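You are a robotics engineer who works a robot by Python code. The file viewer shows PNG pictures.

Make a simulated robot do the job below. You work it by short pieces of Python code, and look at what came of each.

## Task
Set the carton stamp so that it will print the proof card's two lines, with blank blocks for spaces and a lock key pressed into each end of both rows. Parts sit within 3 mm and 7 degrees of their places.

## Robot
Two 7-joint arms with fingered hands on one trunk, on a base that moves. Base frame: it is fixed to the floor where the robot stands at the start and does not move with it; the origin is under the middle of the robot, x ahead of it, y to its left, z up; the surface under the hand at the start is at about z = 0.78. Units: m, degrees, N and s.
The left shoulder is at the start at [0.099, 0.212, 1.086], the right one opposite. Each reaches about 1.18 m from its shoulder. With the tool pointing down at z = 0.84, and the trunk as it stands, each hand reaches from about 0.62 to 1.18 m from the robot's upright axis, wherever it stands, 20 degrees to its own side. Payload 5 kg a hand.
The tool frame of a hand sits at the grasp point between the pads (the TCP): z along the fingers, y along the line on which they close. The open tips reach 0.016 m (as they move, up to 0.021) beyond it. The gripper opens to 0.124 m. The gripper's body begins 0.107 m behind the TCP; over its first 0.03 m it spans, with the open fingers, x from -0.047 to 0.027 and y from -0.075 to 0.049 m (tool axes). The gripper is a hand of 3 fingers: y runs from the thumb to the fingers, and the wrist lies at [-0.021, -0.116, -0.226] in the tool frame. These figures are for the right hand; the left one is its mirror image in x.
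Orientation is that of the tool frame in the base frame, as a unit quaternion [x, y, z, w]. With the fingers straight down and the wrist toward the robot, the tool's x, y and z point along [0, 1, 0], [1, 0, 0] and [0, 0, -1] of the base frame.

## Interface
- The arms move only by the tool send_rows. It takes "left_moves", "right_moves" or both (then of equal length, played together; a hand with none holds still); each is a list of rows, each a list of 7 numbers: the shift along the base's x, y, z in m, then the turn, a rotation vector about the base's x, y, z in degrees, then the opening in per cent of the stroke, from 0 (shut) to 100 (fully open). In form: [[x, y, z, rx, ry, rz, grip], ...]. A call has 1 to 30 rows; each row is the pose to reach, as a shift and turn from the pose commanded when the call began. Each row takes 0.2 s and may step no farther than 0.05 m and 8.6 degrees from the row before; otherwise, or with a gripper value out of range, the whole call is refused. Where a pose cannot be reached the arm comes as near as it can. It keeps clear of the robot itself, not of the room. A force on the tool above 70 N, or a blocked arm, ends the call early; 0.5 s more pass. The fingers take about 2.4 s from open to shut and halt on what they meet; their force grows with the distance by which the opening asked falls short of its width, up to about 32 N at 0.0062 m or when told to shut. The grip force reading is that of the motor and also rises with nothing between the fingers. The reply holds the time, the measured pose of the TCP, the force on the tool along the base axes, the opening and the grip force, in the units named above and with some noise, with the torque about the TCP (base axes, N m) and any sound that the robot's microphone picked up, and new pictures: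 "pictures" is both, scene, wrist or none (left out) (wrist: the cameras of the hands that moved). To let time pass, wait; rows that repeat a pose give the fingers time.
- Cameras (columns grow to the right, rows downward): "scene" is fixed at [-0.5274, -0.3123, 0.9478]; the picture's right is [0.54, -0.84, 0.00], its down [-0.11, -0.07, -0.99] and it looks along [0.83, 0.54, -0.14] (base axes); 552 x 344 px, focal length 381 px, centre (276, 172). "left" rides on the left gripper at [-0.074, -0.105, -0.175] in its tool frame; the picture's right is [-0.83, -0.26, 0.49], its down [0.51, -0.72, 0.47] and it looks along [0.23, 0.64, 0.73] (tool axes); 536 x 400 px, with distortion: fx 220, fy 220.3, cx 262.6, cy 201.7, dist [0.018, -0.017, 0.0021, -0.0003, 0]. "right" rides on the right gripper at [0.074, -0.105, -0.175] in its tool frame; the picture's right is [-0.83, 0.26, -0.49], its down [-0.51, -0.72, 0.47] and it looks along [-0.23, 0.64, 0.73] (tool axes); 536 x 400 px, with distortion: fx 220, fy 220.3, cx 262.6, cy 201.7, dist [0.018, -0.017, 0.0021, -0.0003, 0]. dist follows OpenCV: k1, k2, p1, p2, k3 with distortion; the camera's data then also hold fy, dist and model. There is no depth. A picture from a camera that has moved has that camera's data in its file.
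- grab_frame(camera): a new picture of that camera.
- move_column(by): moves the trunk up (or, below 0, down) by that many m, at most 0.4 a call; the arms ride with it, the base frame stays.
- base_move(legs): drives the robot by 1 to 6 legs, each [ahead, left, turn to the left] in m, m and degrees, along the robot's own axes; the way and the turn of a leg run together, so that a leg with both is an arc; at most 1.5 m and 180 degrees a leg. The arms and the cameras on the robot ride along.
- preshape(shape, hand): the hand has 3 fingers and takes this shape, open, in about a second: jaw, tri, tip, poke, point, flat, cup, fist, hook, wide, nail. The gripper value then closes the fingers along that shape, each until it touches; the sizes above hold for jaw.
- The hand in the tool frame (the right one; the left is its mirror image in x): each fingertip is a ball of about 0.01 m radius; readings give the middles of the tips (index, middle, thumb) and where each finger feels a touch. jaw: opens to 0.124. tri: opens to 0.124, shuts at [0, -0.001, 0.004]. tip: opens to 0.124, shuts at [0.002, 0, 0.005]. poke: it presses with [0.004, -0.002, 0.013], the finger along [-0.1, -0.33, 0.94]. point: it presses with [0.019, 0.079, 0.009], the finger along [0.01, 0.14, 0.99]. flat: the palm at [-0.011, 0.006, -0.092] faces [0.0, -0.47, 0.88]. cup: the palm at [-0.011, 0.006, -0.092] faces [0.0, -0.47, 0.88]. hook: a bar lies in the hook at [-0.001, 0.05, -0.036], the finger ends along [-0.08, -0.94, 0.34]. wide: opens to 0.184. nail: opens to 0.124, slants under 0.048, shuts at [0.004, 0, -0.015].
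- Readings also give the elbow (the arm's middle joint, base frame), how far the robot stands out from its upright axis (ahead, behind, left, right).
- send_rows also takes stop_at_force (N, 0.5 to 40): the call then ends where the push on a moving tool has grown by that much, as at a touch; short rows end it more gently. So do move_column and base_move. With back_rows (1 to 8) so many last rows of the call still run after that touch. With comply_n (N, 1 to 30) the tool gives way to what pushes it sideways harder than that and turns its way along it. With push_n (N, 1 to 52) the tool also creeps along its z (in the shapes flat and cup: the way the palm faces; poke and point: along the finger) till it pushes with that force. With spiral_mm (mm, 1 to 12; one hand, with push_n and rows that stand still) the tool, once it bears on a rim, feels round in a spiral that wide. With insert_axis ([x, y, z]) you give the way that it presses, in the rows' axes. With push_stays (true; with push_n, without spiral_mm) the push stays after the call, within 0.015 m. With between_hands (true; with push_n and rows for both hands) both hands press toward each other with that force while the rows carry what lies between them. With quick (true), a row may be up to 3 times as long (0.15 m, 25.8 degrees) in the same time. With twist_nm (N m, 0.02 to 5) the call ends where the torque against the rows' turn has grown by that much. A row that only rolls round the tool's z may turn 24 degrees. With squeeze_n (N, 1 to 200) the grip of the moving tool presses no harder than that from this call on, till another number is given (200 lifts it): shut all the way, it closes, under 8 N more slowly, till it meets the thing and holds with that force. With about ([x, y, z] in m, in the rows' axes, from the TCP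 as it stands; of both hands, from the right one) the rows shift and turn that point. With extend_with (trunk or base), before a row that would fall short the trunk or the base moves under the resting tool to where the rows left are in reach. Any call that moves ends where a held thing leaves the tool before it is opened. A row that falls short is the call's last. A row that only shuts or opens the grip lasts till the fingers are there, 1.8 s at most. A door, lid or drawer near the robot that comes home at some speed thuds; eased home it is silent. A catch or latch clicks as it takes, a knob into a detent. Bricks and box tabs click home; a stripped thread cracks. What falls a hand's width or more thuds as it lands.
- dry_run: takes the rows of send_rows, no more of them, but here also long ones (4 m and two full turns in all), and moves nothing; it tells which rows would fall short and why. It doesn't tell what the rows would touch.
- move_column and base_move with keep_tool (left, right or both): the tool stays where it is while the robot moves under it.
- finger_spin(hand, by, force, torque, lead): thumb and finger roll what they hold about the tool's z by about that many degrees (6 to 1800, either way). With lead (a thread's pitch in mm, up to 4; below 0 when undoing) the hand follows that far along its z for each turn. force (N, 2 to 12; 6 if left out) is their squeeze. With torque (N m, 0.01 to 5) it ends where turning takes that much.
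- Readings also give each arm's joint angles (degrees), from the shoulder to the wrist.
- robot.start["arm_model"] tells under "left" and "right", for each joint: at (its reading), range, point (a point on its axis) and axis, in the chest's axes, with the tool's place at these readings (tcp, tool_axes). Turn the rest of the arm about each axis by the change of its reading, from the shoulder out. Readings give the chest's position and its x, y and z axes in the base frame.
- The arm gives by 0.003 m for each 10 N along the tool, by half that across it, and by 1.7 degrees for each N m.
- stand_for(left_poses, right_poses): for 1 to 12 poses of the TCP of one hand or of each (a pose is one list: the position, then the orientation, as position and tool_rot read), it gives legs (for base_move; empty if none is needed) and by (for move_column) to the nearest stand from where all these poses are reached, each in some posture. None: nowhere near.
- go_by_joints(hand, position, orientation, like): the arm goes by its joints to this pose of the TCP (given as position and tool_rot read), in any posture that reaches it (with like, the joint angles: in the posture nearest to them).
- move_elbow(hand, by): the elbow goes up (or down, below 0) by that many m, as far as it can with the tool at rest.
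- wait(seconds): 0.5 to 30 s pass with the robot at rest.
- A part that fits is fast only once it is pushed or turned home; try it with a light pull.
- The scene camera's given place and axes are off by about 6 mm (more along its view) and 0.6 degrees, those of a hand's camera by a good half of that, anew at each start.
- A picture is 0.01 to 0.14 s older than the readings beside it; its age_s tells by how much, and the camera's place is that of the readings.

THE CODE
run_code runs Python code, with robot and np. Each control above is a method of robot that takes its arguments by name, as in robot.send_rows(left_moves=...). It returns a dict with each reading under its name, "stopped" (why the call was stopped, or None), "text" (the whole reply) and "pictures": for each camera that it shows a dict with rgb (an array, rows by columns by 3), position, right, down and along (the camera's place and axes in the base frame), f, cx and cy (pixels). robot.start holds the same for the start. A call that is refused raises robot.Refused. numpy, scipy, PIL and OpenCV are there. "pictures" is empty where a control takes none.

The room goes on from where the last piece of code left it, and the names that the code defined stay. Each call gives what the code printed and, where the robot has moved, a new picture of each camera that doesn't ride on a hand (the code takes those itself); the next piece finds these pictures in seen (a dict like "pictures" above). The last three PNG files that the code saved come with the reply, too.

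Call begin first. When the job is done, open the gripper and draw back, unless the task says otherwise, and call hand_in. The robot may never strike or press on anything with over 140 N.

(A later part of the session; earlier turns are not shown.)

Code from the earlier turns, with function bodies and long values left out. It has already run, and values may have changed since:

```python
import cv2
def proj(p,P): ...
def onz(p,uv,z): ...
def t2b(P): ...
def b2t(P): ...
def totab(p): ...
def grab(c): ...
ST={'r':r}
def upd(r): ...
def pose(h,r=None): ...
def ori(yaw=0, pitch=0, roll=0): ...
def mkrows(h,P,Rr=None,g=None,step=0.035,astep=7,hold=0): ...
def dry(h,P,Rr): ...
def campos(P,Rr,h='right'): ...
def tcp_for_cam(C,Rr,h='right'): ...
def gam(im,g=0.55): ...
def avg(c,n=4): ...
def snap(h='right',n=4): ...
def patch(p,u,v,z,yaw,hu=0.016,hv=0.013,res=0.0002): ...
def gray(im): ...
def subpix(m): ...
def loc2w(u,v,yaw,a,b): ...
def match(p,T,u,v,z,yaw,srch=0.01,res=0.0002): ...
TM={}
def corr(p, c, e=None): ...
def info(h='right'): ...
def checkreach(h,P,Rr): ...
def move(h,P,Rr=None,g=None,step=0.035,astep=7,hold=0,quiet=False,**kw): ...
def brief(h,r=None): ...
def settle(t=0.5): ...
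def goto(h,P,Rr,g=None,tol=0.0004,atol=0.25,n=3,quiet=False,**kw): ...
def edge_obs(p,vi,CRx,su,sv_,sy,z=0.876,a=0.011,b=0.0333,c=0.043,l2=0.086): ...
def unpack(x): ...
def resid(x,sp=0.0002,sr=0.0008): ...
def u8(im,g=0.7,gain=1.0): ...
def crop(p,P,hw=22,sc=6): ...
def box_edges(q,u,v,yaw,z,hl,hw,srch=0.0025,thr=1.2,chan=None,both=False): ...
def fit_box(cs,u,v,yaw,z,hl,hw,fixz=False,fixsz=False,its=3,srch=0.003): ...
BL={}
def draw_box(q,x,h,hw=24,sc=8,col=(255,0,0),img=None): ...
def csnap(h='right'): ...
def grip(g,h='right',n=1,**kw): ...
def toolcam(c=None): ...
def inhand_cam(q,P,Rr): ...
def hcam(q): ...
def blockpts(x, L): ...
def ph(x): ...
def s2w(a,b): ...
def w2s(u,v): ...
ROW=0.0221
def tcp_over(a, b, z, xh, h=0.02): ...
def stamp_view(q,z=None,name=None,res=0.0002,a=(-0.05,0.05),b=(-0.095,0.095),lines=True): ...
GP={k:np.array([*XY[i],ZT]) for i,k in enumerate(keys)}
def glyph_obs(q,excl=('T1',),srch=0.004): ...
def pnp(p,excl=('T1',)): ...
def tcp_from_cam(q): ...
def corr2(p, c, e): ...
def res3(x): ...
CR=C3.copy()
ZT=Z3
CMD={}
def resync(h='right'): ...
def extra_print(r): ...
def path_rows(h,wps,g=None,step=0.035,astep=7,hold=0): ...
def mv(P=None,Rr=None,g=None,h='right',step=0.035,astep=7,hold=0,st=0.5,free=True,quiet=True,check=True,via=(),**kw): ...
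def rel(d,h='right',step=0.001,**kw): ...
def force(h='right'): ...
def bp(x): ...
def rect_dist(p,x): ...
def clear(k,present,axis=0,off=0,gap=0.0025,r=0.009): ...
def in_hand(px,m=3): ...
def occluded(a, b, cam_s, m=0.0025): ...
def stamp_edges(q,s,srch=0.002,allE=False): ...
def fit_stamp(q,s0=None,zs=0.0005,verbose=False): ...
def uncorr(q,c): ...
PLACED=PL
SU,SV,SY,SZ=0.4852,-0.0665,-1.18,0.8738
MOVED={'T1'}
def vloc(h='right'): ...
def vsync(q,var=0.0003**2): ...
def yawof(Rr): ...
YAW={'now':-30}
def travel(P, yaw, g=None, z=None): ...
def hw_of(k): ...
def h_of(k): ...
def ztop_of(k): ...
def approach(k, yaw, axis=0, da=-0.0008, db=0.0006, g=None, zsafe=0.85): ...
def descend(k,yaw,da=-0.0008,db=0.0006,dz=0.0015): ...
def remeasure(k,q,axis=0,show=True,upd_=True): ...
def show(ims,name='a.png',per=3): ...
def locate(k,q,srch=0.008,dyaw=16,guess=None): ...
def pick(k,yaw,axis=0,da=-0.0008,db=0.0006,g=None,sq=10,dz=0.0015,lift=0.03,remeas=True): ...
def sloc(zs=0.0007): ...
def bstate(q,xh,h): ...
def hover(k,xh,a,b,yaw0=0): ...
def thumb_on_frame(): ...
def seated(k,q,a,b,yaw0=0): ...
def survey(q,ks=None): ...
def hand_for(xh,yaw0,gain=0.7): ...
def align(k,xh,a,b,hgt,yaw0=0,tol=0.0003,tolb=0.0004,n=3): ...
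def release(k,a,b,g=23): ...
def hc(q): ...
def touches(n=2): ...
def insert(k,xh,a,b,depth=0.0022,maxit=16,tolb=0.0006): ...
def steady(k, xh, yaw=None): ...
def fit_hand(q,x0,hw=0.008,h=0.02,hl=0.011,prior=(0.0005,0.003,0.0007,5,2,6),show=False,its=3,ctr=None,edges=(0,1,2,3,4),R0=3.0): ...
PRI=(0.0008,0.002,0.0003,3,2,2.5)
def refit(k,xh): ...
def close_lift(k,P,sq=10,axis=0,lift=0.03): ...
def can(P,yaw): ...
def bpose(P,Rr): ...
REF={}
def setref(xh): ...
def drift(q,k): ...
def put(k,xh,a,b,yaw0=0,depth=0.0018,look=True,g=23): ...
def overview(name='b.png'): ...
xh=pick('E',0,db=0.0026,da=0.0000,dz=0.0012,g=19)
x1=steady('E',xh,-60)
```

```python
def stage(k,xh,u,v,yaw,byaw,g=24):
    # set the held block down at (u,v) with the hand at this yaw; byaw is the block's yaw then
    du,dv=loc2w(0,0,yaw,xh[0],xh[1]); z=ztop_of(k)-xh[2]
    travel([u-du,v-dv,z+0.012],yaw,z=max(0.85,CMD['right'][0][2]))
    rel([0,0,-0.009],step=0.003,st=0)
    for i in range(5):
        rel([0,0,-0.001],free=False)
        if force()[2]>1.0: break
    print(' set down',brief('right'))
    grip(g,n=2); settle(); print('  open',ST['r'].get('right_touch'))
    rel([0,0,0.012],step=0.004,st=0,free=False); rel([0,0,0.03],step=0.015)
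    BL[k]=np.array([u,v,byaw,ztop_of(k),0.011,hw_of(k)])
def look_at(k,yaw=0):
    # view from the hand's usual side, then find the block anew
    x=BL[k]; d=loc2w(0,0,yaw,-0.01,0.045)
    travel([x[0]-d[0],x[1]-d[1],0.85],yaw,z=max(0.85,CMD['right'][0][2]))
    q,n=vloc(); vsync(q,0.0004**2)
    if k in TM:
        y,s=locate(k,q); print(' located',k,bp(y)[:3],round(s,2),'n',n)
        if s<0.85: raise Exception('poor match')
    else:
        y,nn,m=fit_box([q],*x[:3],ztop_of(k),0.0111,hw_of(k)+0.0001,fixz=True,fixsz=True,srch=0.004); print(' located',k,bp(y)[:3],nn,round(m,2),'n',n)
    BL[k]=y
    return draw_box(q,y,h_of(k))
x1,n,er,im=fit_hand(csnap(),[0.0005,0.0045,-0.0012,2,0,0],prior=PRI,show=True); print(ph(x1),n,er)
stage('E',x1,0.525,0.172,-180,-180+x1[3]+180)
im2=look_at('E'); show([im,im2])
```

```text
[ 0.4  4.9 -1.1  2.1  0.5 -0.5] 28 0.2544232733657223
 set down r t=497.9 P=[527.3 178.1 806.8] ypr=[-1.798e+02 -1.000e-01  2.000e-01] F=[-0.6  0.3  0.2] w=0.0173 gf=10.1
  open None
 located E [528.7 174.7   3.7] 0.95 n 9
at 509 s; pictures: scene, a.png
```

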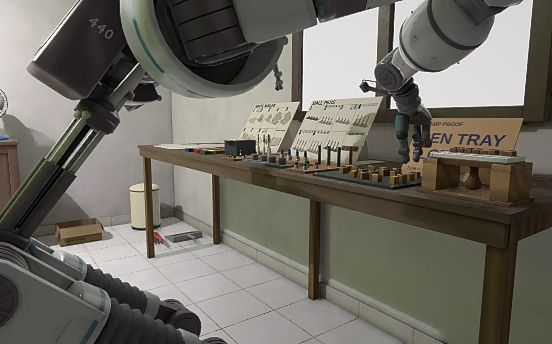

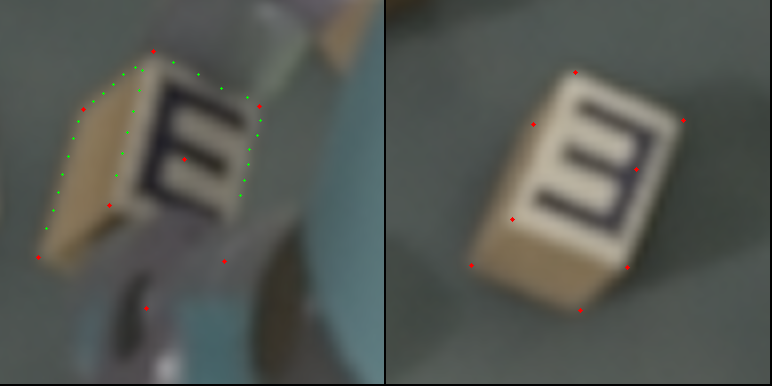

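```python
def descend(k,yaw,da=-0.0008,db=0.0006,dz=0.0015):
    x=BL[k]; du,dv=loc2w(0,0,yaw,da,db); T=np.array([x[0]-du,x[1]-dv,ztop_of(k)+dz])
    mv(T+[0,0,0.019],ori(yaw),free=False)
    q,n=vloc(); P,H=tcp_from_cam(q)
    if n>=2:
        d=T+[0,0,0.019]-P; CMD['right'][0]=CMD['right'][0]-0.75*d
        if np.hypot(d[0],d[1])>0.0007: mv(T+[0,0,0.018],None,st=0)
    stp=mv(T,None,step=0.004,stop_at_force=3,free=False)
    for i in range(2):
        q,n=vloc(); P,H=tcp_from_cam(q); ea,eb=loc2w(0,0,-yaw,*(P-T)[:2]); ez=(P-T)[2]
        print(' down err a,b,z',np.round(np.array([ea,eb,ez])*1000,2),'yaw err',round((H.as_euler('ZYX',degrees=True)[0]-yaw+180)%360-180,2),'n',n,'F',np.round(force(),1),ST['r'].get('right_touch'))
        if stp or n<2 or i==1 or (abs(eb)<0.0009 and abs(ez)<0.0006): break
        rel([*loc2w(0,0,yaw,0,-0.7*eb),-0.75*ez],free=False)
    if not stp and n>=3: vsync(q)
    return stp,q,P
def close_lift(k,P,sq=10,axis=0,lift=0.03,b0=0.0006):
    grip(0,n=2,squeeze_n=sq); settle(); r=ST['r']; print(' grip',r['right_width'],r['right_grasp_force'],r.get('right_touch'),r['right_fingertips'])
    rel([0,0,lift],step=0.008)
    q=csnap(); hl,hw=(0.011,hw_of(k)) if axis==0 else (hw_of(k),0.011)
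    x,n,e,im=fit_hand(q,[0,b0,ztop_of(k)-P[2],1.5,-0.5,0],hw=hw,hl=hl,h=h_of(k),prior=PRI,show=True)
    print(' in hand',ph(x),n,round(e,2),'w',ST['r']['right_width'])
    return x,im
def pick(k,yaw,axis=0,da=-0.0008,db=0.0006,g=None,sq=10,dz=0.0012,lift=0.03,remeas=True):
    MOVED.add(k)
    q,yaw=approach(k,yaw,axis,da,db,g)
    old=BL[k].copy(); ims=[remeasure(k,q,axis)]
    d=BL[k]-old
    if np.hypot(d[0],d[1])>0.0016 or abs(d[2])>3.5:
        BL[k]=old; show(ims); raise Exception('block not where expected')
    BL[k]=(BL[k]+old)/2 if remeas else old
    yaw+=BL[k][2]-old[2]
    stp,q,P=descend(k,yaw,da,db,dz); YAW['now']=yaw
    if stp:
        show(ims+[u8(crop(hcam(q),[0,0,0],40,5))]); raise Exception('touched on the way down')
    ims.append(remeasure(k,q,axis,upd_=False))
    b0=loc2w(0,0,-yaw,*(BL[k][:2]-P[:2]))[1]
    xh,im=close_lift(k,P,sq,axis,lift,b0); ims.append(im); show(ims)
    return xh
def refit(k,xh):
    q=csnap(); x0=np.array([xh[0]/2,xh[1],xh[2],1.5,-0.5,0])
    x,n,er,im=fit_hand(q,x0,hw=hw_of(k),h=h_of(k),show=True,prior=PRI); print(' in hand',ph(x),n,round(er,2),ST['r']['right_width']); return x,im
xh=pick('E',0,g=22,db=0.0009)
x1=steady('E',xh,-20)
```

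```text
E hover [529.6 174.2 834.1] [ 3.8 -0.1  0.2] n 10
 seen E [528.4 175.4   3.4] shift [-0.2  0.7 -0.3] 25 0.24
 down err a,b,z [ 0.18  0.1  -0.69] yaw err 0.18 n 10 F [ 0.  -0.1 -0.2] None
 down err a,b,z [ 0.88 -0.59 -0.67] yaw err 0.17 n 10 F [-0.2 -0.3  0.3] None
 seen E [529.  175.4   2.3] shift [ 0.5  0.4 -1.3] 28 0.32
 grip 0.0198 9.6 [[0.0024, 0.0114, 0.0054], None, [0.0012, -0.0083, 0.0022]] [[0.003, 0.0187, 0.0054], [-0.0118, -0.0038, -0.0701], [0.0, -0.0186, 0.0031]]
 in hand [ 2.8  2.2 -0.4  1.8  0.7 -0.3] 24 0.26 w 0.0198
 in hand [ 2.1  2.9 -0.3 -2.8 -0.5 -0.1] 23 0.19 0.0183
at 521 s; pictures: scene, a.png, c.png
```

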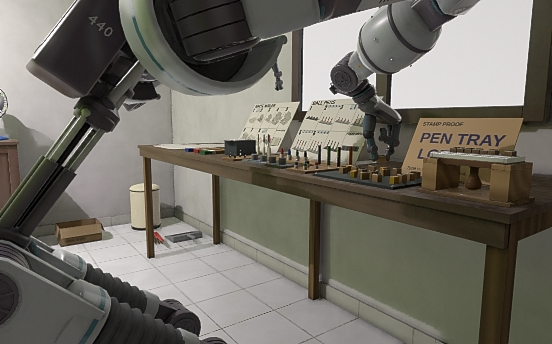

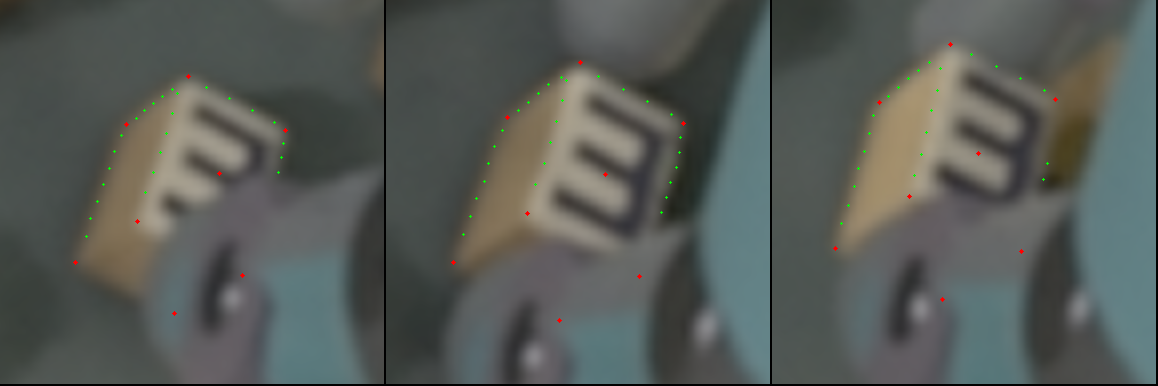

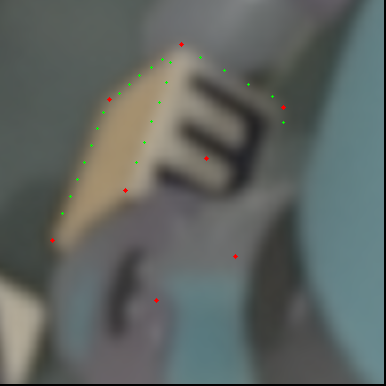

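```python
def drift(q,k):
    xh=REF['xh']
    if k not in TM: return xh
    z=xh[2]+0.001; a0=xh[0]+0.0025
    T=gray(patch(hcam(REF['q']),a0,xh[1],z,0,0.006,0.0065)); ys=np.arange(-8,8.1,1.0)
    sc=[match(hcam(q),T,a0,xh[1],z,y,0.003) for y in ys]; j=int(np.argmax([s[2] for s in sc])); u,v,s=sc[j]; dy=ys[j]
    if 0<j<len(ys)-1: dy+=0.5*(sc[j-1][2]-sc[j+1][2])/(sc[j-1][2]-2*s+sc[j+1][2])
    x=xh.copy()
    if s>0.8: x[0]+=u-a0; x[1]+=v-xh[1]-0.0025*np.sin(np.radians(dy)); x[3]+=dy
    print('  drift',round((u-a0)*1000,2),round((v-xh[1])*1000,2),round(dy,1),round(s,2),ST['r']['right_width']); return x
T=touches(3); print(np.round(T*1000,1))
x2,im=refit('E',x1)
xh=(x1+x2)/2
put('E',xh,ROW,-0.0460)
```

```text
[ 1.8 12.2  5.   0.7 -9.9  4.3]
 in hand [ 2.1  2.5 -0.2 -0.1  0.2 -0.4] 23 0.19 0.0183
  align [ 20.97 -47.73  19.76] [-0.3 -0.1 -0.2] stamp dev [-0.4  0.1 -0.1  0.3]
  align [ 22.15 -46.02  19.74] [-0.3 -0.1 -0.3] stamp dev [ 1.2 -1.5  0.   0.1]
  drift 0.09 0.29 1.4 0.96 0.0183
  align [ 22.23 -45.79  19.74] [ 1.1 -0.1 -0.3] stamp dev [ 1.2 -1.5  0.   0.1]
  align [ 22.41 -46.09   4.63] [ 0.5 -0.1 -0.3] stamp dev [1.1 0.2 0.1 0.5]
  align [ 22.41 -46.11   4.65] [ 0.5 -0.1 -0.3] stamp dev [1.1 0.3 0.1 0.5]
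  drift 0.1 0.28 1.6 0.95 0.0183
  ins [ 22.41 -46.12   4.65] [ 0.8 -0.1 -0.3] F [-0.5  0.2 -0.4] tip shift 0 0 0.0183
  ins [ 21.78 -45.67   2.28] [ 0.8 -0.1 -0.3] F [-0.   0.  -0.6] tip shift 0 0 0.0183
  ins [ 21.78 -45.67   1.23] [ 0.8 -0.1 -0.3] F [0.2 0.  0.2] tip shift 0 0 0.0183
  ins [ 21.81 -45.65  -0.29] [ 0.8 -0.1 -0.4] F [ 0.2 -0.4 -0.2] tip shift 0 0 0.0183
  ins [ 21.82 -45.63  -0.24] [ 0.8 -0.1 -0.4] F [0.2 0.5 0.3] tip shift 0 0 0.0183
  ins [ 21.79 -45.66  -1.27] [ 0.8 -0.1 -0.3] F [ 0.1 -0.3 -0. ] tip shift 0 0 0.0183
  ins [ 22.21 -46.15  -2.05] [ 0.8 -0.1 -0.2] F [-0.1  0.1  0.1] tip shift 0 0 0.0183
 released r t=538.4 P=[ 505.6 -114.5  892.9] ypr=[-0.5 -0.1  0.1] F=[-0.1  0.2  0.1] w=0.026 gf=0.1 None
  survey T1 [21.68  6.47] 0.99
  survey Y [21.89 59.67] 0.95
  survey R [22.   23.66] 0.98
  survey A [21.79 43.27] 0.96
  survey P [ 21.45 -63.39] 0.99
  survey N [ 22.13 -28.38] 0.98
  survey E [ 22.15 -47.49] 0.97
at 543 s; pictures: scene, a.png, b.png
```

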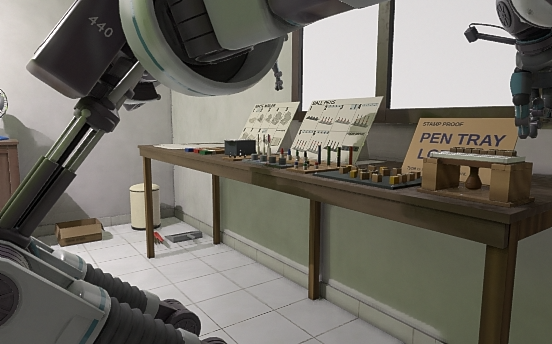

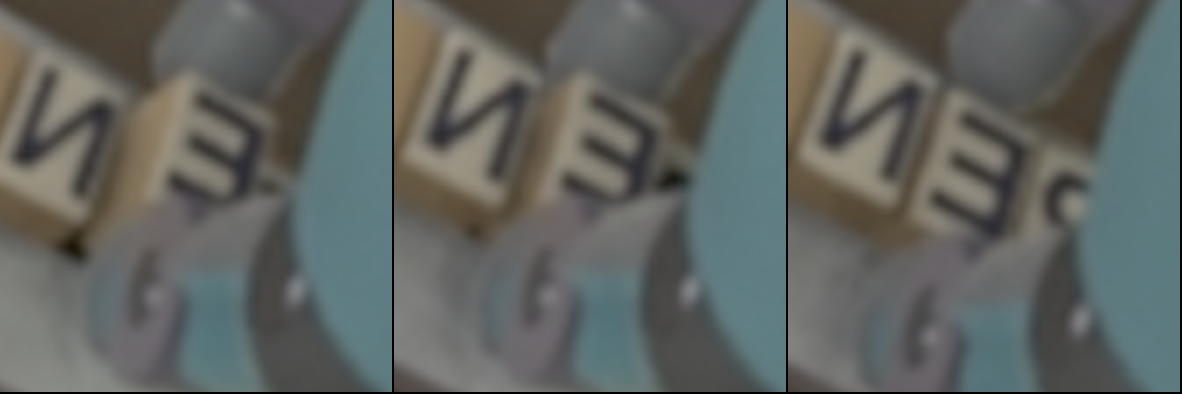

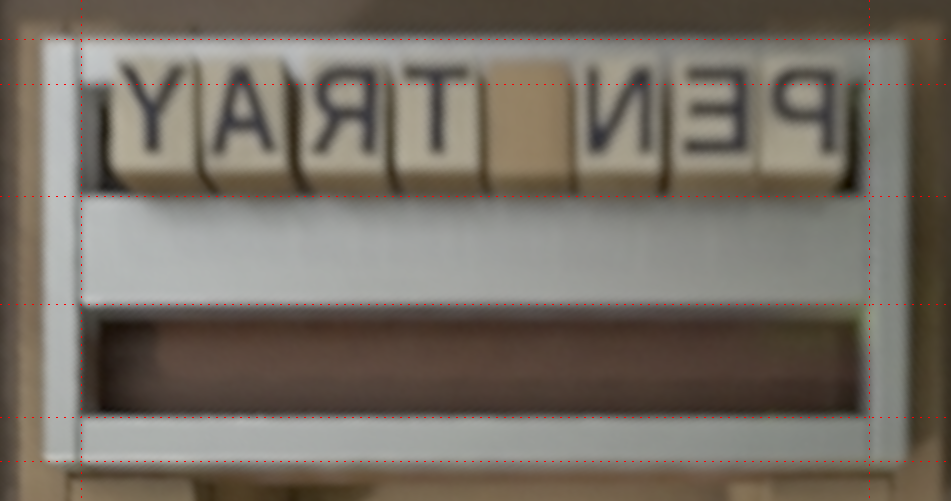

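```python
xh=pick('k2',-17,g=22,dz=0.002,db=0.0008)
x1=steady('k2',xh,-20)
```

```text
k2 hover [527.7 344.1 830.9] [-17.1   0.    0.1] n 4
 seen k2 [527.5 344.5 -17.3] shift [ 0.   0.1 -0.4] 27 0.31
 down err a,b,z [-1.08 -0.23  0.66] yaw err 0.05 n 4 F [-0.   0.5 -0.4] None
 down err a,b,z [-1.17 -0.23 -0.26] yaw err 0.05 n 4 F [ 0.1 -0.2 -0.2] None
 seen k2 [527.1 344.4 -17.2] shift [-0.4 -0.  -0.1] 28 0.29
 grip 0.0179 9.7 [[0.0024, 0.0109, 0.0052], None, [0.0, -0.011, 0.0031]] [[0.0024, 0.0171, 0.0063], [-0.0129, -0.0044, -0.0699], [0.0, -0.0198, 0.0032]]
 in hand [ 0.2  1.2 -1.8  0.7  0.4  1.6] 27 0.51 w 0.016
 in hand [ 0.2  1.2 -1.9  0.8  0.1  1.2] 27 0.52 0.0164
at 558 s; pictures: scene, a.png, c.png
```

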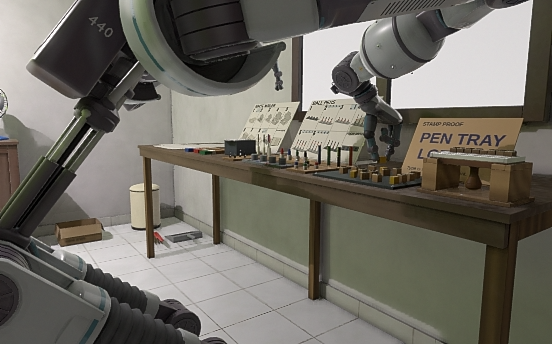

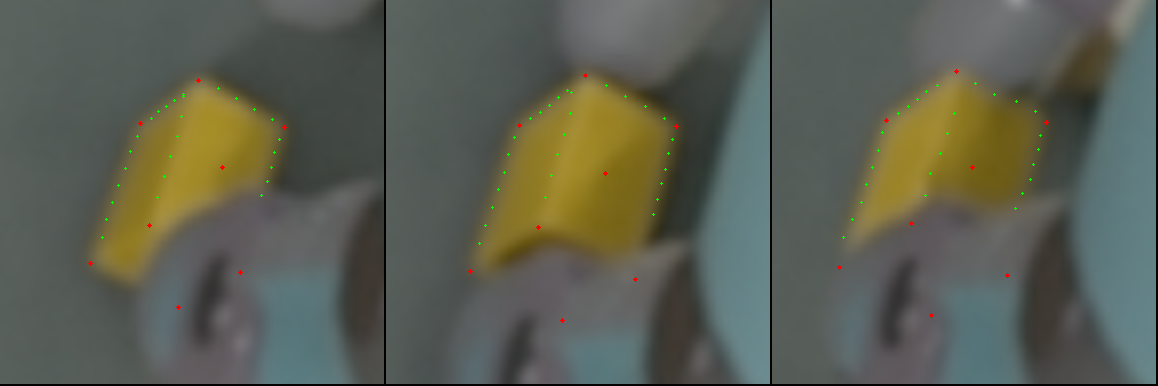

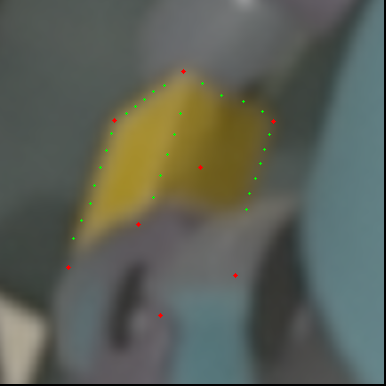

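```python
def kfit(k,xh,q=None):
    q=csnap() if q is None else q
    qq=dict(q); im=np.asarray(q['rgb'],np.float32); y=np.clip((im[...,0]+im[...,1])/2-1.6*im[...,2],0,None)
    qq['rgb']=np.stack([y,y,y*0],-1)
    x,n,er,_=fit_hand(qq,xh,hw=hw_of(k),h=h_of(k),prior=(0.0006,0.002,0.0002,3,1.5,2),edges=(0,1,2,3))
    c=hcam(q); sc=8;hw_=24; cc=np.array([0,0,-0.008]); c0=proj(c,cc); im=u8(crop(c,cc,hw_,sc)).copy()
    for dz in(0,-h_of(k)):
        for a,b_ in[(1,1),(1,-1),(-1,-1),(-1,1)]:
            cv2.circle(im,tuple(np.round((proj(c,blockpts(x,np.array([a*0.011,b_*0.007,dz])))-c0+hw_)*sc).astype(int)),2,(255,0,0),-1)
    print('  kfit',ph(x),'bottom',np.round(blockpts(x,np.array([0,0,-h_of(k)]))*1000,2),n,round(er,2),ST['r']['right_width']); return x,im
xk,im0=kfit('k2',x1); xh=(xk+x1)/2
hover('k2',xh,ROW,-0.0815)
x2,im1=kfit('k2',xh)
q,B,e=align('k2',xh,ROW,-0.0815,0.0025,n=2)
x3,im2=kfit('k2',xh,q)
show([im0,im1,im2])
```

```text
kfit [-0.5  3.  -2.  -3.7  0.3 -5.7] bottom [ -0.68   1.14 -20.2 ] 21 0.36 0.0164
  align [ 22.35 -82.2   18.86] [-0.   0.3 -2.4] stamp dev [ 0.2 -0.3 -0.1  0.5]
  align [ 21.83 -81.74  19.53] [-0.   0.2 -1. ] stamp dev [ 0.3 -0.9 -0.1 -0.2]
  kfit [ 0.3  1.9 -2.   0.4  0.1 -6.2] bottom [  0.25  -0.1  -20.15] 21 0.19 0.0203
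  align [ 21.83 -81.74  19.52] [-0.   0.2 -1. ] stamp dev [ 0.3 -0.9 -0.1 -0.2]
  align [ 23.06 -81.65   3.9 ] [ 0.   0.3 -0.9] stamp dev [ 0.1 -0.1 -0.1  0.2]
  align [ 22.46 -82.47   2.94] [ 0.   0.2 -0.9] stamp dev [-0.   0.7 -0.   0.4]
  kfit [ 0.3  2.8 -1.9 -8.2  0.3 -2.6] bottom [  0.13   2.01 -20.23] 21 0.3 0.0211
at 566 s; pictures: scene, a.png
```

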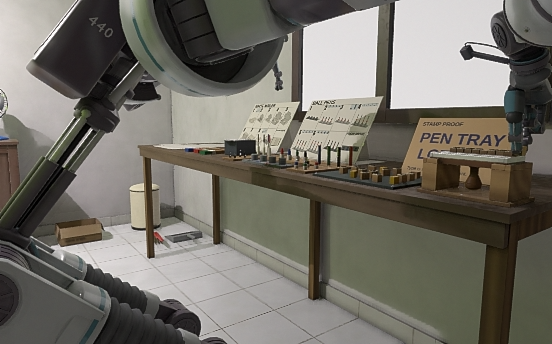

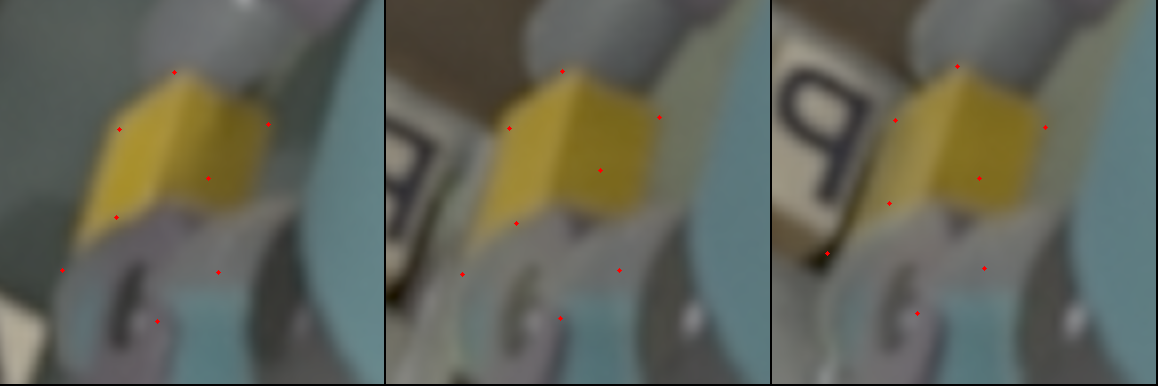

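```python
x,n,er,im=fit_hand(q,x1,hw=0.007,h=h_of('k2'),prior=(0.0008,0.002,0.0002,2,1.5,1.5),show=True,R0=2.0); print(ph(x),n,er)
T=touches(3); print(np.round(T*1000,1)); print(ST['r']['right_fingertips'])
q8=corr(snap('right',8),CR)
show([im,u8(crop(hcam(q8),[0,0,-0.008],24,14),0.7)])
```

```text
[ 1.1  1.3 -2.  -0.2 -0.4  0.1] 27 0.6073695192846241
[  1.8  10.9   3.7   1.  -10.6   3.1]
[[0.0021, 0.0177, 0.0042], [-0.0128, -0.0031, -0.0711], [0.0009, -0.0196, 0.0028]]
at 567 s; pictures: scene, a.png
```

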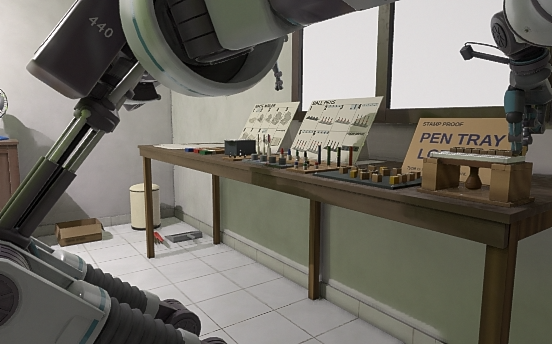

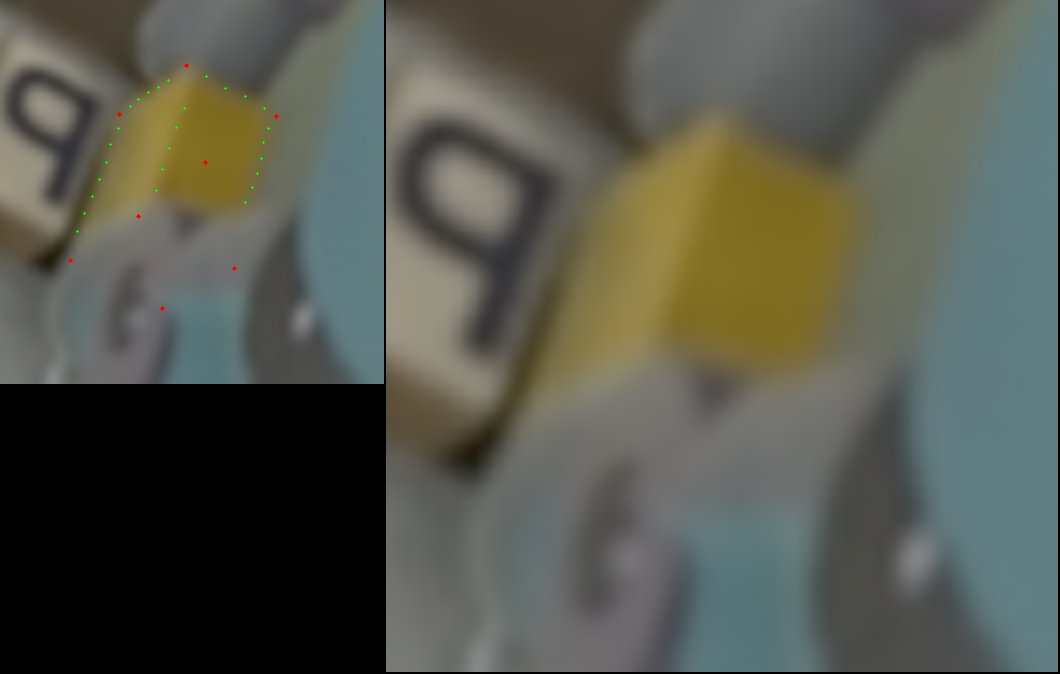

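```python
xh=np.array([0.0005,0.0014,-0.0011,0.2,-0.3,0.3])
q,B,e=align('k2',xh,ROW,-0.0812,0.0025,n=1)
for i in range(7):
    d=min(0.0025,-0.0684-B[1])
    rel([*loc2w(0,0,SY,0.5*(ROW-B[0]),d),0.5*(0.0025-B[2])],step=0.0007,free=False)
    q=sloc(); B,e=bstate(q,xh,h_of('k2')); print(np.round(B*1000,2),np.round(force(),1),ST['r']['right_width'])
    if B[1]>-0.0690 or abs(force()[1])>3: break
PLACED['P']=(ROW,-0.054);PLACED['E']=(ROW,-0.038);PLACED['N']=(ROW,-0.022);PLACED['b1']=(ROW,-0.006);PLACED['T1']=(ROW,0.010);PLACED['R']=(ROW,0.026)
survey(q)
show([hc(q),stamp_view(q)])
```

```text
align [ 23.27 -82.33   3.79] [ 1.7 -0.3  1.7] stamp dev [-0.1  0.7 -0.   0.4]
  align [ 22.49 -81.49   3.33] [ 0.  -0.3  0.1] stamp dev [ 1.1  0.3 -0.1  0.2]
[ 22.1  -78.63   2.23] [ 0.2 -0.   0.3] 0.0197
[ 22.31 -75.83   3.14] [ 0.3  0.4 -0.2] 0.0197
[ 22.78 -73.61   2.2 ] [0.2 0.4 0.1] 0.0199
[ 21.24 -71.22   2.32] [-0.  -0.4 -0.1] 0.0199
[ 21.92 -67.85   2.  ] [-0.1  0.  -0.1] 0.0199
  survey T1 [21.66 11.17] 0.98
  survey Y [22.03 59.71] 0.96
  survey R [22.01 26.58] 0.99
  survey A [21.87 43.37] 0.97
  survey N [ 22.31 -20.98] 0.98
at 575 s; pictures: scene, a.png
```

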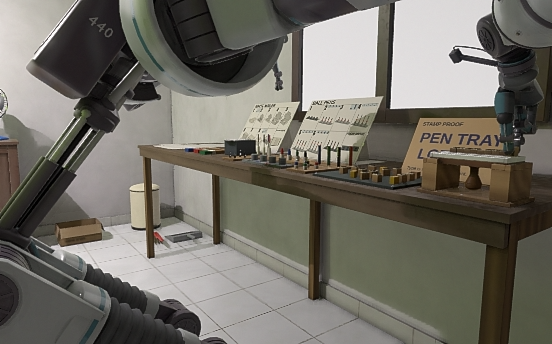

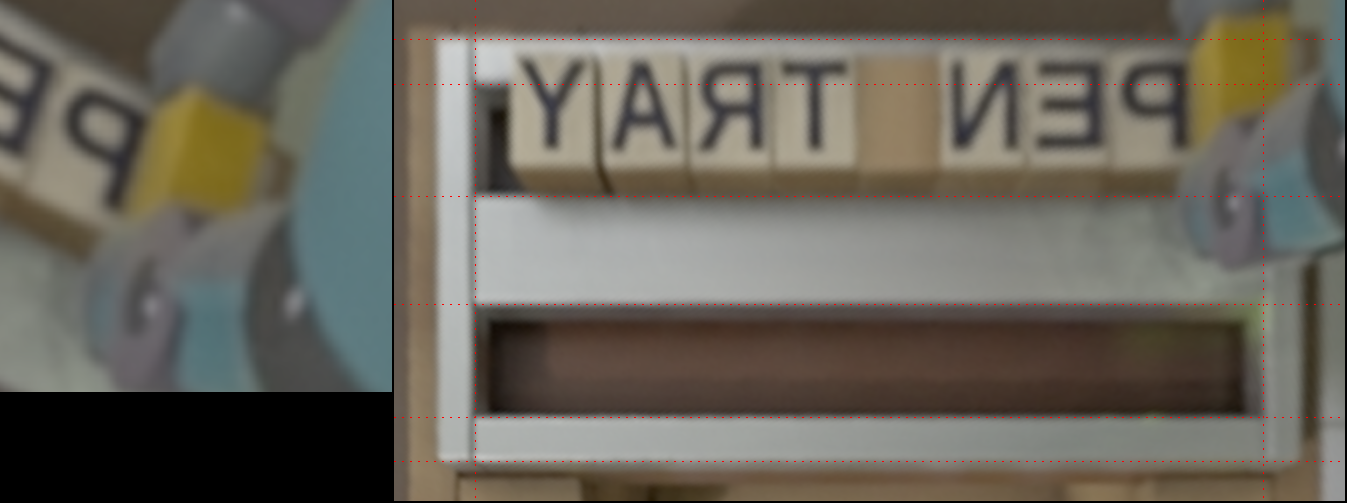

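```python
PLACED['P']=(ROW,-0.053);PLACED['E']=(ROW,-0.037);PLACED['b1']=(ROW,-0.005)
q,B,e=align('k2',xh,ROW,-0.0704,0.002,n=2)
x,n,er,im=fit_hand(q,xh,hw=0.007,h=h_of('k2'),prior=(0.0008,0.002,0.0002,2,1.5,1.5),show=True,R0=2.0); print(ph(x),n,er)
ok,q,B=insert('k2',xh,ROW,-0.0704,depth=0.0015,maxit=10); print(ok)
show([im,hc(q)])
```

```text
align [ 21.92 -67.86   2.01] [ 0.  -0.3  0.1] stamp dev [ 0.7  0.5 -0.   0.4]
  align [ 22.31 -69.95   2.07] [-0.  -0.2  0. ] stamp dev [-0.5 -0.2 -0.  -0. ]
  align [ 22.31 -69.93   2.1 ] [-0.  -0.2  0. ] stamp dev [-0.5 -0.2 -0.  -0. ]
[ 0.8  1.1 -1.1  1.5  1.3  0.8] 24 0.6556146684556058
  ins [ 22.34 -69.91   2.11] [ 0.  -0.2  0. ] F [-0.3 -0.1 -0. ] tip shift 0 0 0.0192
  ins [ 22.32 -69.92   2.1 ] [-0.  -0.2  0. ] F [ 0.2  0.5 -0.1] tip shift 0 0 0.0192
  ins [ 22.12 -70.39   0.41] [ 0.  -0.3  0.2] F [-0.1  0.   0.2] tip shift 0 0 0.0192
  ins [ 22.1  -70.27  -0.6 ] [ 0.  -0.3  0.1] F [ 0.1  0.3 -0.2] tip shift 0 0 0.0189
  ins [ 21.68 -70.28  -1.97] [ 0.  -0.2  0.2] F [-0.6 -0.   0.7] tip shift 0 0 0.0196
True
at 582 s; pictures: scene, a.png
```

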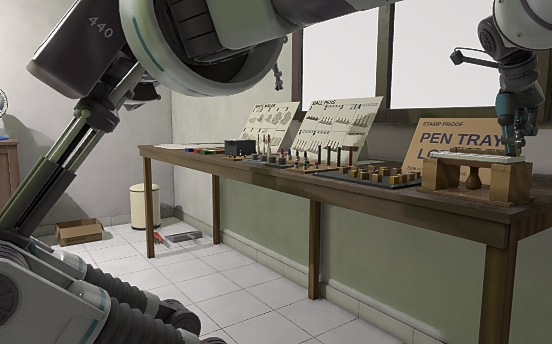

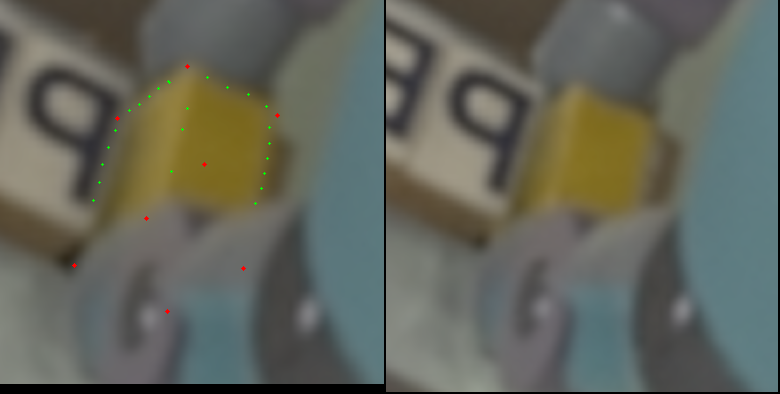

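```python
rel([*loc2w(0,0,SY,0.0002,-0.0008),0],free=False); q=sloc(); B,e=bstate(q,xh,h_of('k2')); print(np.round(B*1000,2),np.round(force(),1))
qa=release('k2',ROW,B[1])
travel([0.50,-0.19,0.93],0); q=sloc(); survey(q)
show([hc(qa),stamp_view(q)]); print(ST['r']['text'])
```

```text
[ 21.81 -71.55  -1.71] [-0.2  0.4  0.8]
 released r t=585.4 P=[ 506.2 -137.8  891.8] ypr=[-1.4 -0.2  0. ] F=[-0.1  0.   0.5] w=0.0265 gf=0.0 [None, None, [0.0044, -0.0265, 0.0165]]
  survey T1 [21.5  11.13] 0.98
  survey Y [21.91 59.6 ] 0.96
  survey R [21.86 26.51] 0.98
  survey A [21.77 43.23] 0.97
  survey P [ 21.65 -52.86] 0.99
  survey N [ 22.21 -20.97] 0.98
  survey E [ 22.24 -37.6 ] 0.98
time_s: 588.9
left_position: [0.6916, 0.5273, 1.0807]
left_tool_rot: [0.82, 0.572, 0.0, 0.0]
left_force: [0.0, 0.2, -0.1]
left_mean force: [-0.04, 0.18, -0.26]
left_ft_torque: [0.03, 0.01, -0.04]
left_width: 0.1238
left_grasp_force: 0.0
left_shape: jaw
left_fingertips: [[-0.0092, 0.0706, 0.0035], [0.0164, 0.0712, 0.0047], [-0.0002, -0.0717, 0.002]]
left_joint angles: [93.5, 73.6, -24.3, 109.3, 74.7, -92.7, 25.3]
left_elbow: [0.3383, 0.8454, 1.0484]
right_position: [0.4065, -0.3484, 0.9308]
right_tool_rot: [0.819, 0.574, 0.004, 0.001]
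right_force: [-0.6, -0.9, 0.7]
right_mean force: [0.2, 0.21, -0.22]
right_ft_torque: [-0.02, -0.02, 0.02]
right_width: 0.0257
right_grasp_force: 0.0
right_shape: tip
right_fingertips: [[0.0011, 0.024, 0.0045], [-0.0134, -0.0048, -0.0574], [0.0, -0.0249, 0.0046]]
right_joint angles: [149.3, 79.4, -109.3, 114.8, -107.2, 61.7, -139.9]
right_elbow: [-0.1462, -0.4053, 1.1372]
trunk travel left (down, up): [-0.292, 0.271]
robot x, y, heading: [-0.1132, 0.3033, -19.9]
stands out: [0.776, 0.295, 0.755, 0.759]
chest position: [-0.0385, 0.2734, 1.1101]
chest axes: [[0.7646, -0.2793, -0.5809], [0.3431, 0.9393, 0.0], [0.5456, -0.1994, 0.814]]
at 589 s; pictures: scene, a.png
```

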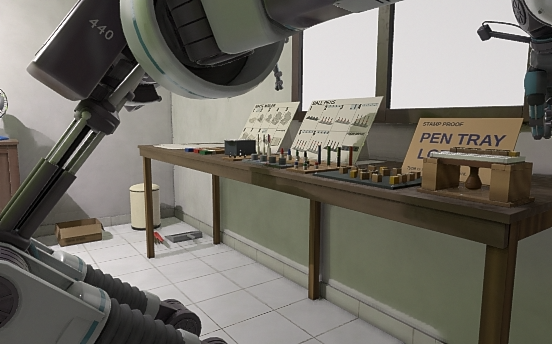

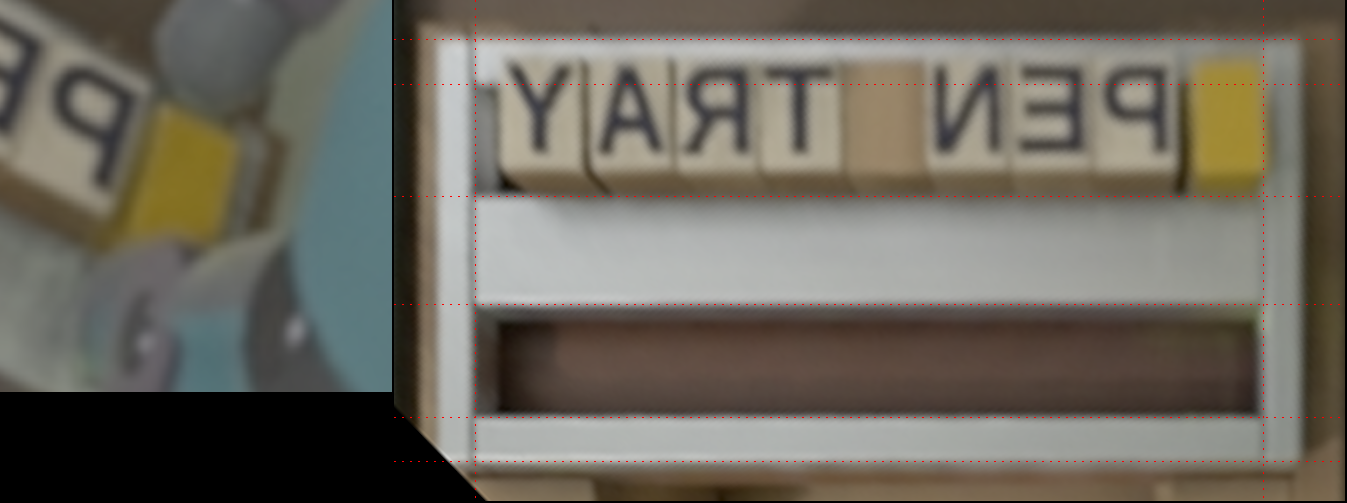

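```python
xh=pick('k3',17,g=22,dz=0.002,db=0.0008)
x1=steady('k3',xh,-20)
hover('k3',x1,ROW,0.0775)
x,n,er,im=fit_hand(csnap(),x1,hw=0.007,h=h_of('k2'),prior=(0.0008,0.002,0.0002,2,1.5,1.5),show=True,R0=2.0); print(ph(x),n,er,ST['r']['right_width']); T=touches(3); print(np.round(T*1000,1))
show([im],'b.png')
```

```text
k3 hover [440.8 245.4 832.2] [17.4  0.3 -0.1] n 4
 seen k3 [439.5 249.1  16.1] shift [-0.  -0.1 -1.2] 27 0.38
 down err a,b,z [0.07 1.32 0.15] yaw err 0.15 n 4 F [-0.2 -0.  -0.6] None
 down err a,b,z [-0.15 -0.07  0.2 ] yaw err 0.1 n 4 F [ 0.3  0.  -0.3] None
 seen k3 [439.7 249.1  16.5] shift [ 0.1 -0.1 -0.2] 26 0.32
 grip 0.0176 10.1 [[0.003, 0.0105, 0.0052], None, [0.0004, -0.0111, 0.0042]] [[0.0022, 0.017, 0.0044], [-0.0123, -0.0042, -0.0696], [0.0007, -0.0193, 0.0026]]
 in hand [ 0.5  0.2 -2.3  2.1 -0.5  1.6] 27 0.41 w 0.0176
 in hand [ 0.6 -0.1 -2.4  2.3 -0.3  2.7] 27 0.39 0.0176
  align [22.8  77.57 20.06] [-0.1 -0.1  2.6] stamp dev [ 0.9 -1.2 -0.1  1. ]
  align [22.57 77.94 20.6 ] [-0.  -0.   0.9] stamp dev [-0.2 -0.7 -0.   0. ]
[ 0.8  0.8 -2.4  1.3 -0.4  1.3] 27 0.46259105587561117 0.0154
[  2.9  11.3   5.3   0.9 -10.9   3.9]
at 609 s; pictures: scene, a.png, c.png, b.png
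```

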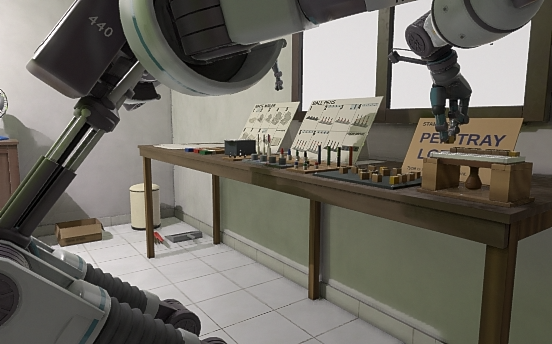

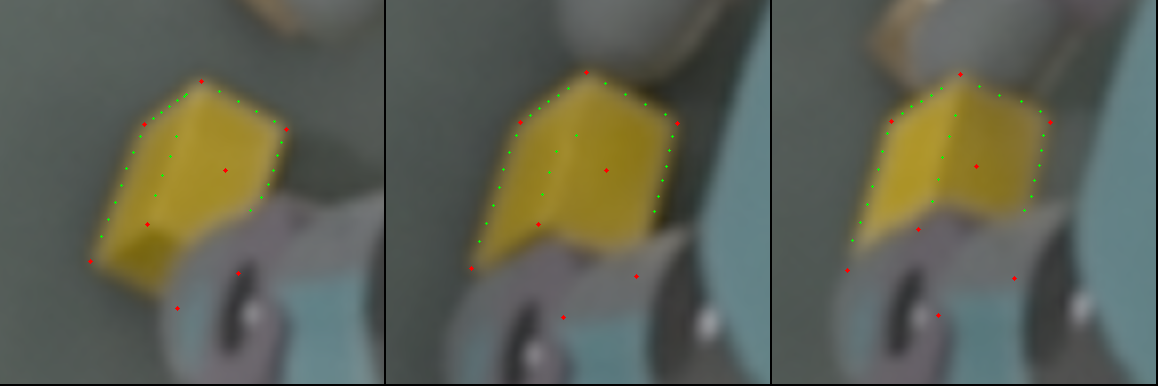

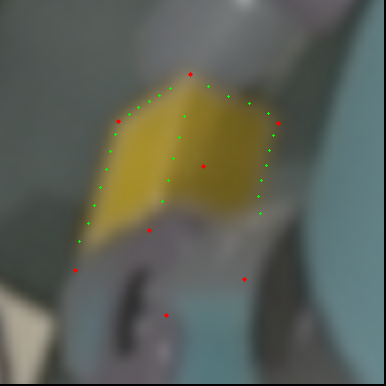

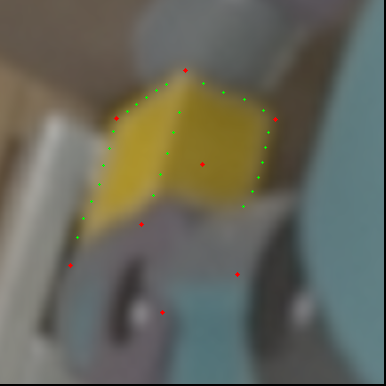

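```python
xh=np.array([0.0006,0.0011,-0.0023,1.3,-0.3,0.3])
q,B,e=align('k3',xh,ROW,0.0775,0.0025,n=2)
for i in range(9):
    d=max(-0.0025 if B[1]>0.0735 else -0.0009,0.0688-B[1])
    rel([*loc2w(0,0,SY,0.5*(ROW-B[0]),d),0.5*(0.0022-B[2])],step=0.0007,free=False)
    q=sloc(); B,e=bstate(q,xh,h_of('k3')); print(np.round(B*1000,2),np.round(force(),1),ST['r']['right_width'])
    if B[1]<0.0692 or force()[1]>1.3: break
x,n,er,im=fit_hand(q,xh,hw=0.007,h=h_of('k2'),prior=(0.0008,0.002,0.0002,2,1.5,2.5),show=True,R0=2.0); print(ph(x),n,er)
show([im,stamp_view(q)])
```

```text
align [22.59 78.31 20.52] [-1.1 -0.  -1.5] stamp dev [-0.2 -0.8 -0.   0.1]
  align [20.73 77.69  1.34] [-0.1 -0.2 -0.1] stamp dev [ 1.2  0.4 -0.1  1.2]
  align [21.55 77.    2.03] [-0.1 -0.2 -0.2] stamp dev [ 0.7 -1.1 -0.1  0.9]
[21.16 74.45  2.84] [-0.  -0.3 -0.4] 0.015
[22.09 72.55  2.19] [-0.3  0.2  0.1] 0.015
[22.5  72.05  2.66] [ 0.  -0.1 -0.1] 0.0152
[21.65 71.25  3.15] [-0.2 -0.2 -0.3] 0.0152
[22.59 70.57  1.51] [-0.1 -0.1 -0.3] 0.0152
[21.91 69.75  1.78] [-0.3  0.  -0.2] 0.0152
[22.07 68.77  2.03] [0.2 1.1 0.1] 0.0154
[ 0.1  0.7 -2.4 -1.   1.8  3.6] 27 0.520369165011146
at 621 s; pictures: scene, a.png
```

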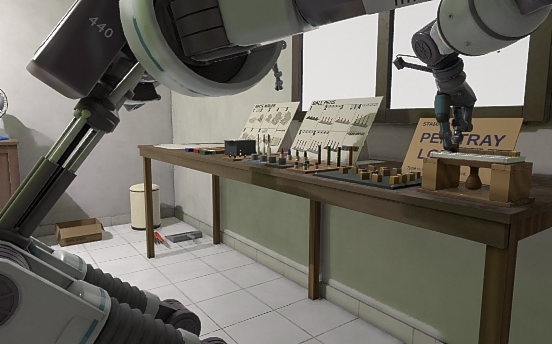

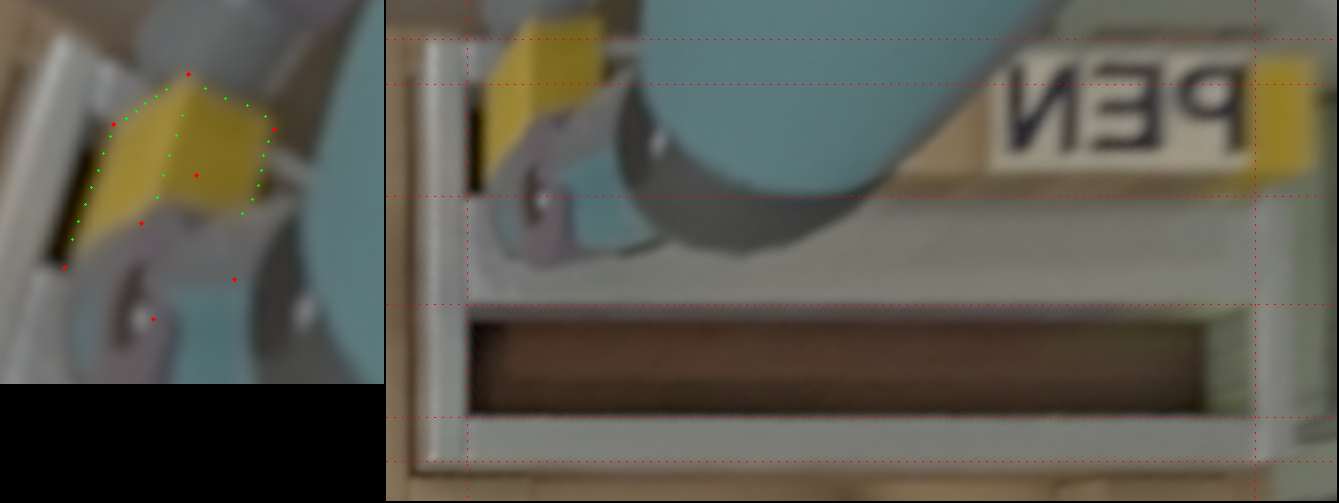

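```python
q,B,e=align('k3',xh,ROW,0.0708,0.002,n=3,tolb=0.0003)
x,n,er,im=fit_hand(q,xh,hw=0.007,h=h_of('k2'),prior=(0.0008,0.002,0.0002,2,1.5,2.5),show=True,R0=2.0); print(ph(x),n,er,'bottom',blockpts(x,np.array([0,0,-0.0183]))*1000,blockpts(xh,np.array([0,0,-0.0183]))*1000)
show([im,stamp_view(q,res=0.00008,a=(0,0.045),b=(0.045,0.09))])
```

```text
align [22.08 68.74  1.98] [-0.  -0.2 -0.1] stamp dev [ 0.5 -0.9 -0.1  0.7]
  align [21.99 68.91  2.1 ] [-0.1 -0.2 -0.1] stamp dev [ 0.5 -1.  -0.   0.6]
  align [22.43 71.09  1.68] [-0.  -0.2 -0.2] stamp dev [-0.1  0.  -0.1  1.6]
  align [22.44 71.03  1.66] [-0.1 -0.2 -0.2] stamp dev [-0.2  0.1 -0.   1.7]
[ 0.4  0.3 -2.4  1.1  1.2  1.2] 27 0.4995754509784921 bottom [-2.02583321e-02  6.44044084e-01 -2.06525066e+01] [  0.6936183   1.1979673 -20.5994983]
at 624 s; pictures: scene, a.png
```

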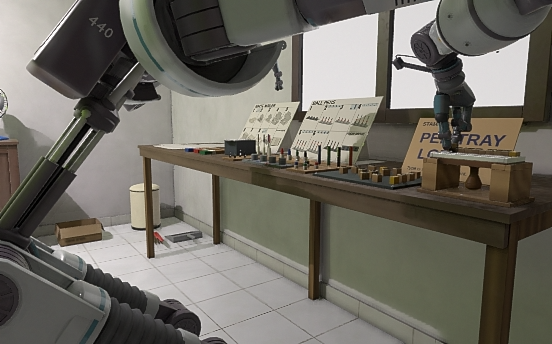

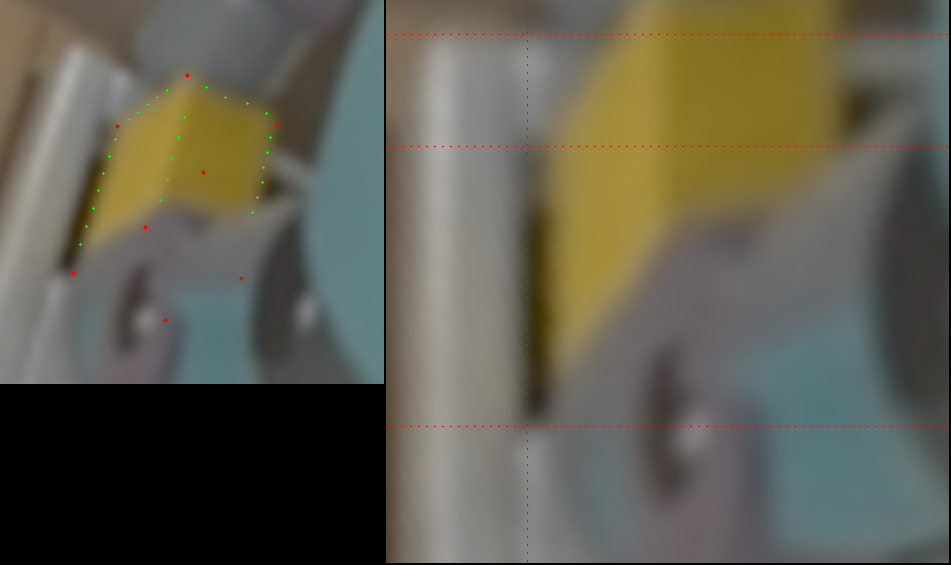

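```python
xh=np.array([0.00045,0.0006,-0.0023,1.2,0.3,0.5])
ok,q,B=insert('k3',xh,ROW,0.0709,depth=0.0017,maxit=10,tolb=0.0004); print(ok)
ims=[hc(q)]
if ok:
    if force()[2]>1.5: rel([0,0,0.0006],free=False)
    qa=release('k3',ROW,B[1]); ims.append(hc(qa))
    PLACED.update({k:(ROW,-0.0571+0.016*i) for i,k in enumerate(['P','E','N','b1','T1','R','A','Y'])}); PLACED['k2']=(ROW,-0.0721)
    overview()
show(ims)
```

```text
ins [22.03 70.64  1.83] [-0.2  0.4  0. ] F [ 0.   0.4 -0. ] tip shift 0 0 0.0154
  ins [22.17 70.37  0.21] [-0.2  0.4  0. ] F [-0.  -0.1  0.1] tip shift 0 0 0.0154
  ins [21.34 70.87  0.1 ] [-0.1  0.5  0.1] F [-0.1 -0.2 -0.1] tip shift 0 0 0.0153
  ins [21.29 70.23 -0.75] [-0.1  0.4  0.1] F [-0.   0.3  0.2] tip shift 0 0 0.0153
  ins [21.97 71.18 -1.95] [-0.1  0.4  0. ] F [ 0.2 -0.  -0.1] tip shift 0 0 0.0153
True
 released r t=631.8 P=[509.5   5.5 894. ] ypr=[-2.6  0.  -0.3] F=[-0.2  0.   0.3] w=0.0275 gf=0.0 None
  survey T1 [21.52  7.22] 0.98
  survey Y [21.53 54.08] 0.96
  survey R [22.02 22.56] 0.98
  survey A [21.45 38.93] 0.98
  survey P [ 21.48 -56.83] 0.99
  survey N [ 21.96 -24.93] 0.98
  survey E [ 22.16 -41.51] 0.98
at 636 s; pictures: scene, b.png, a.png
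```

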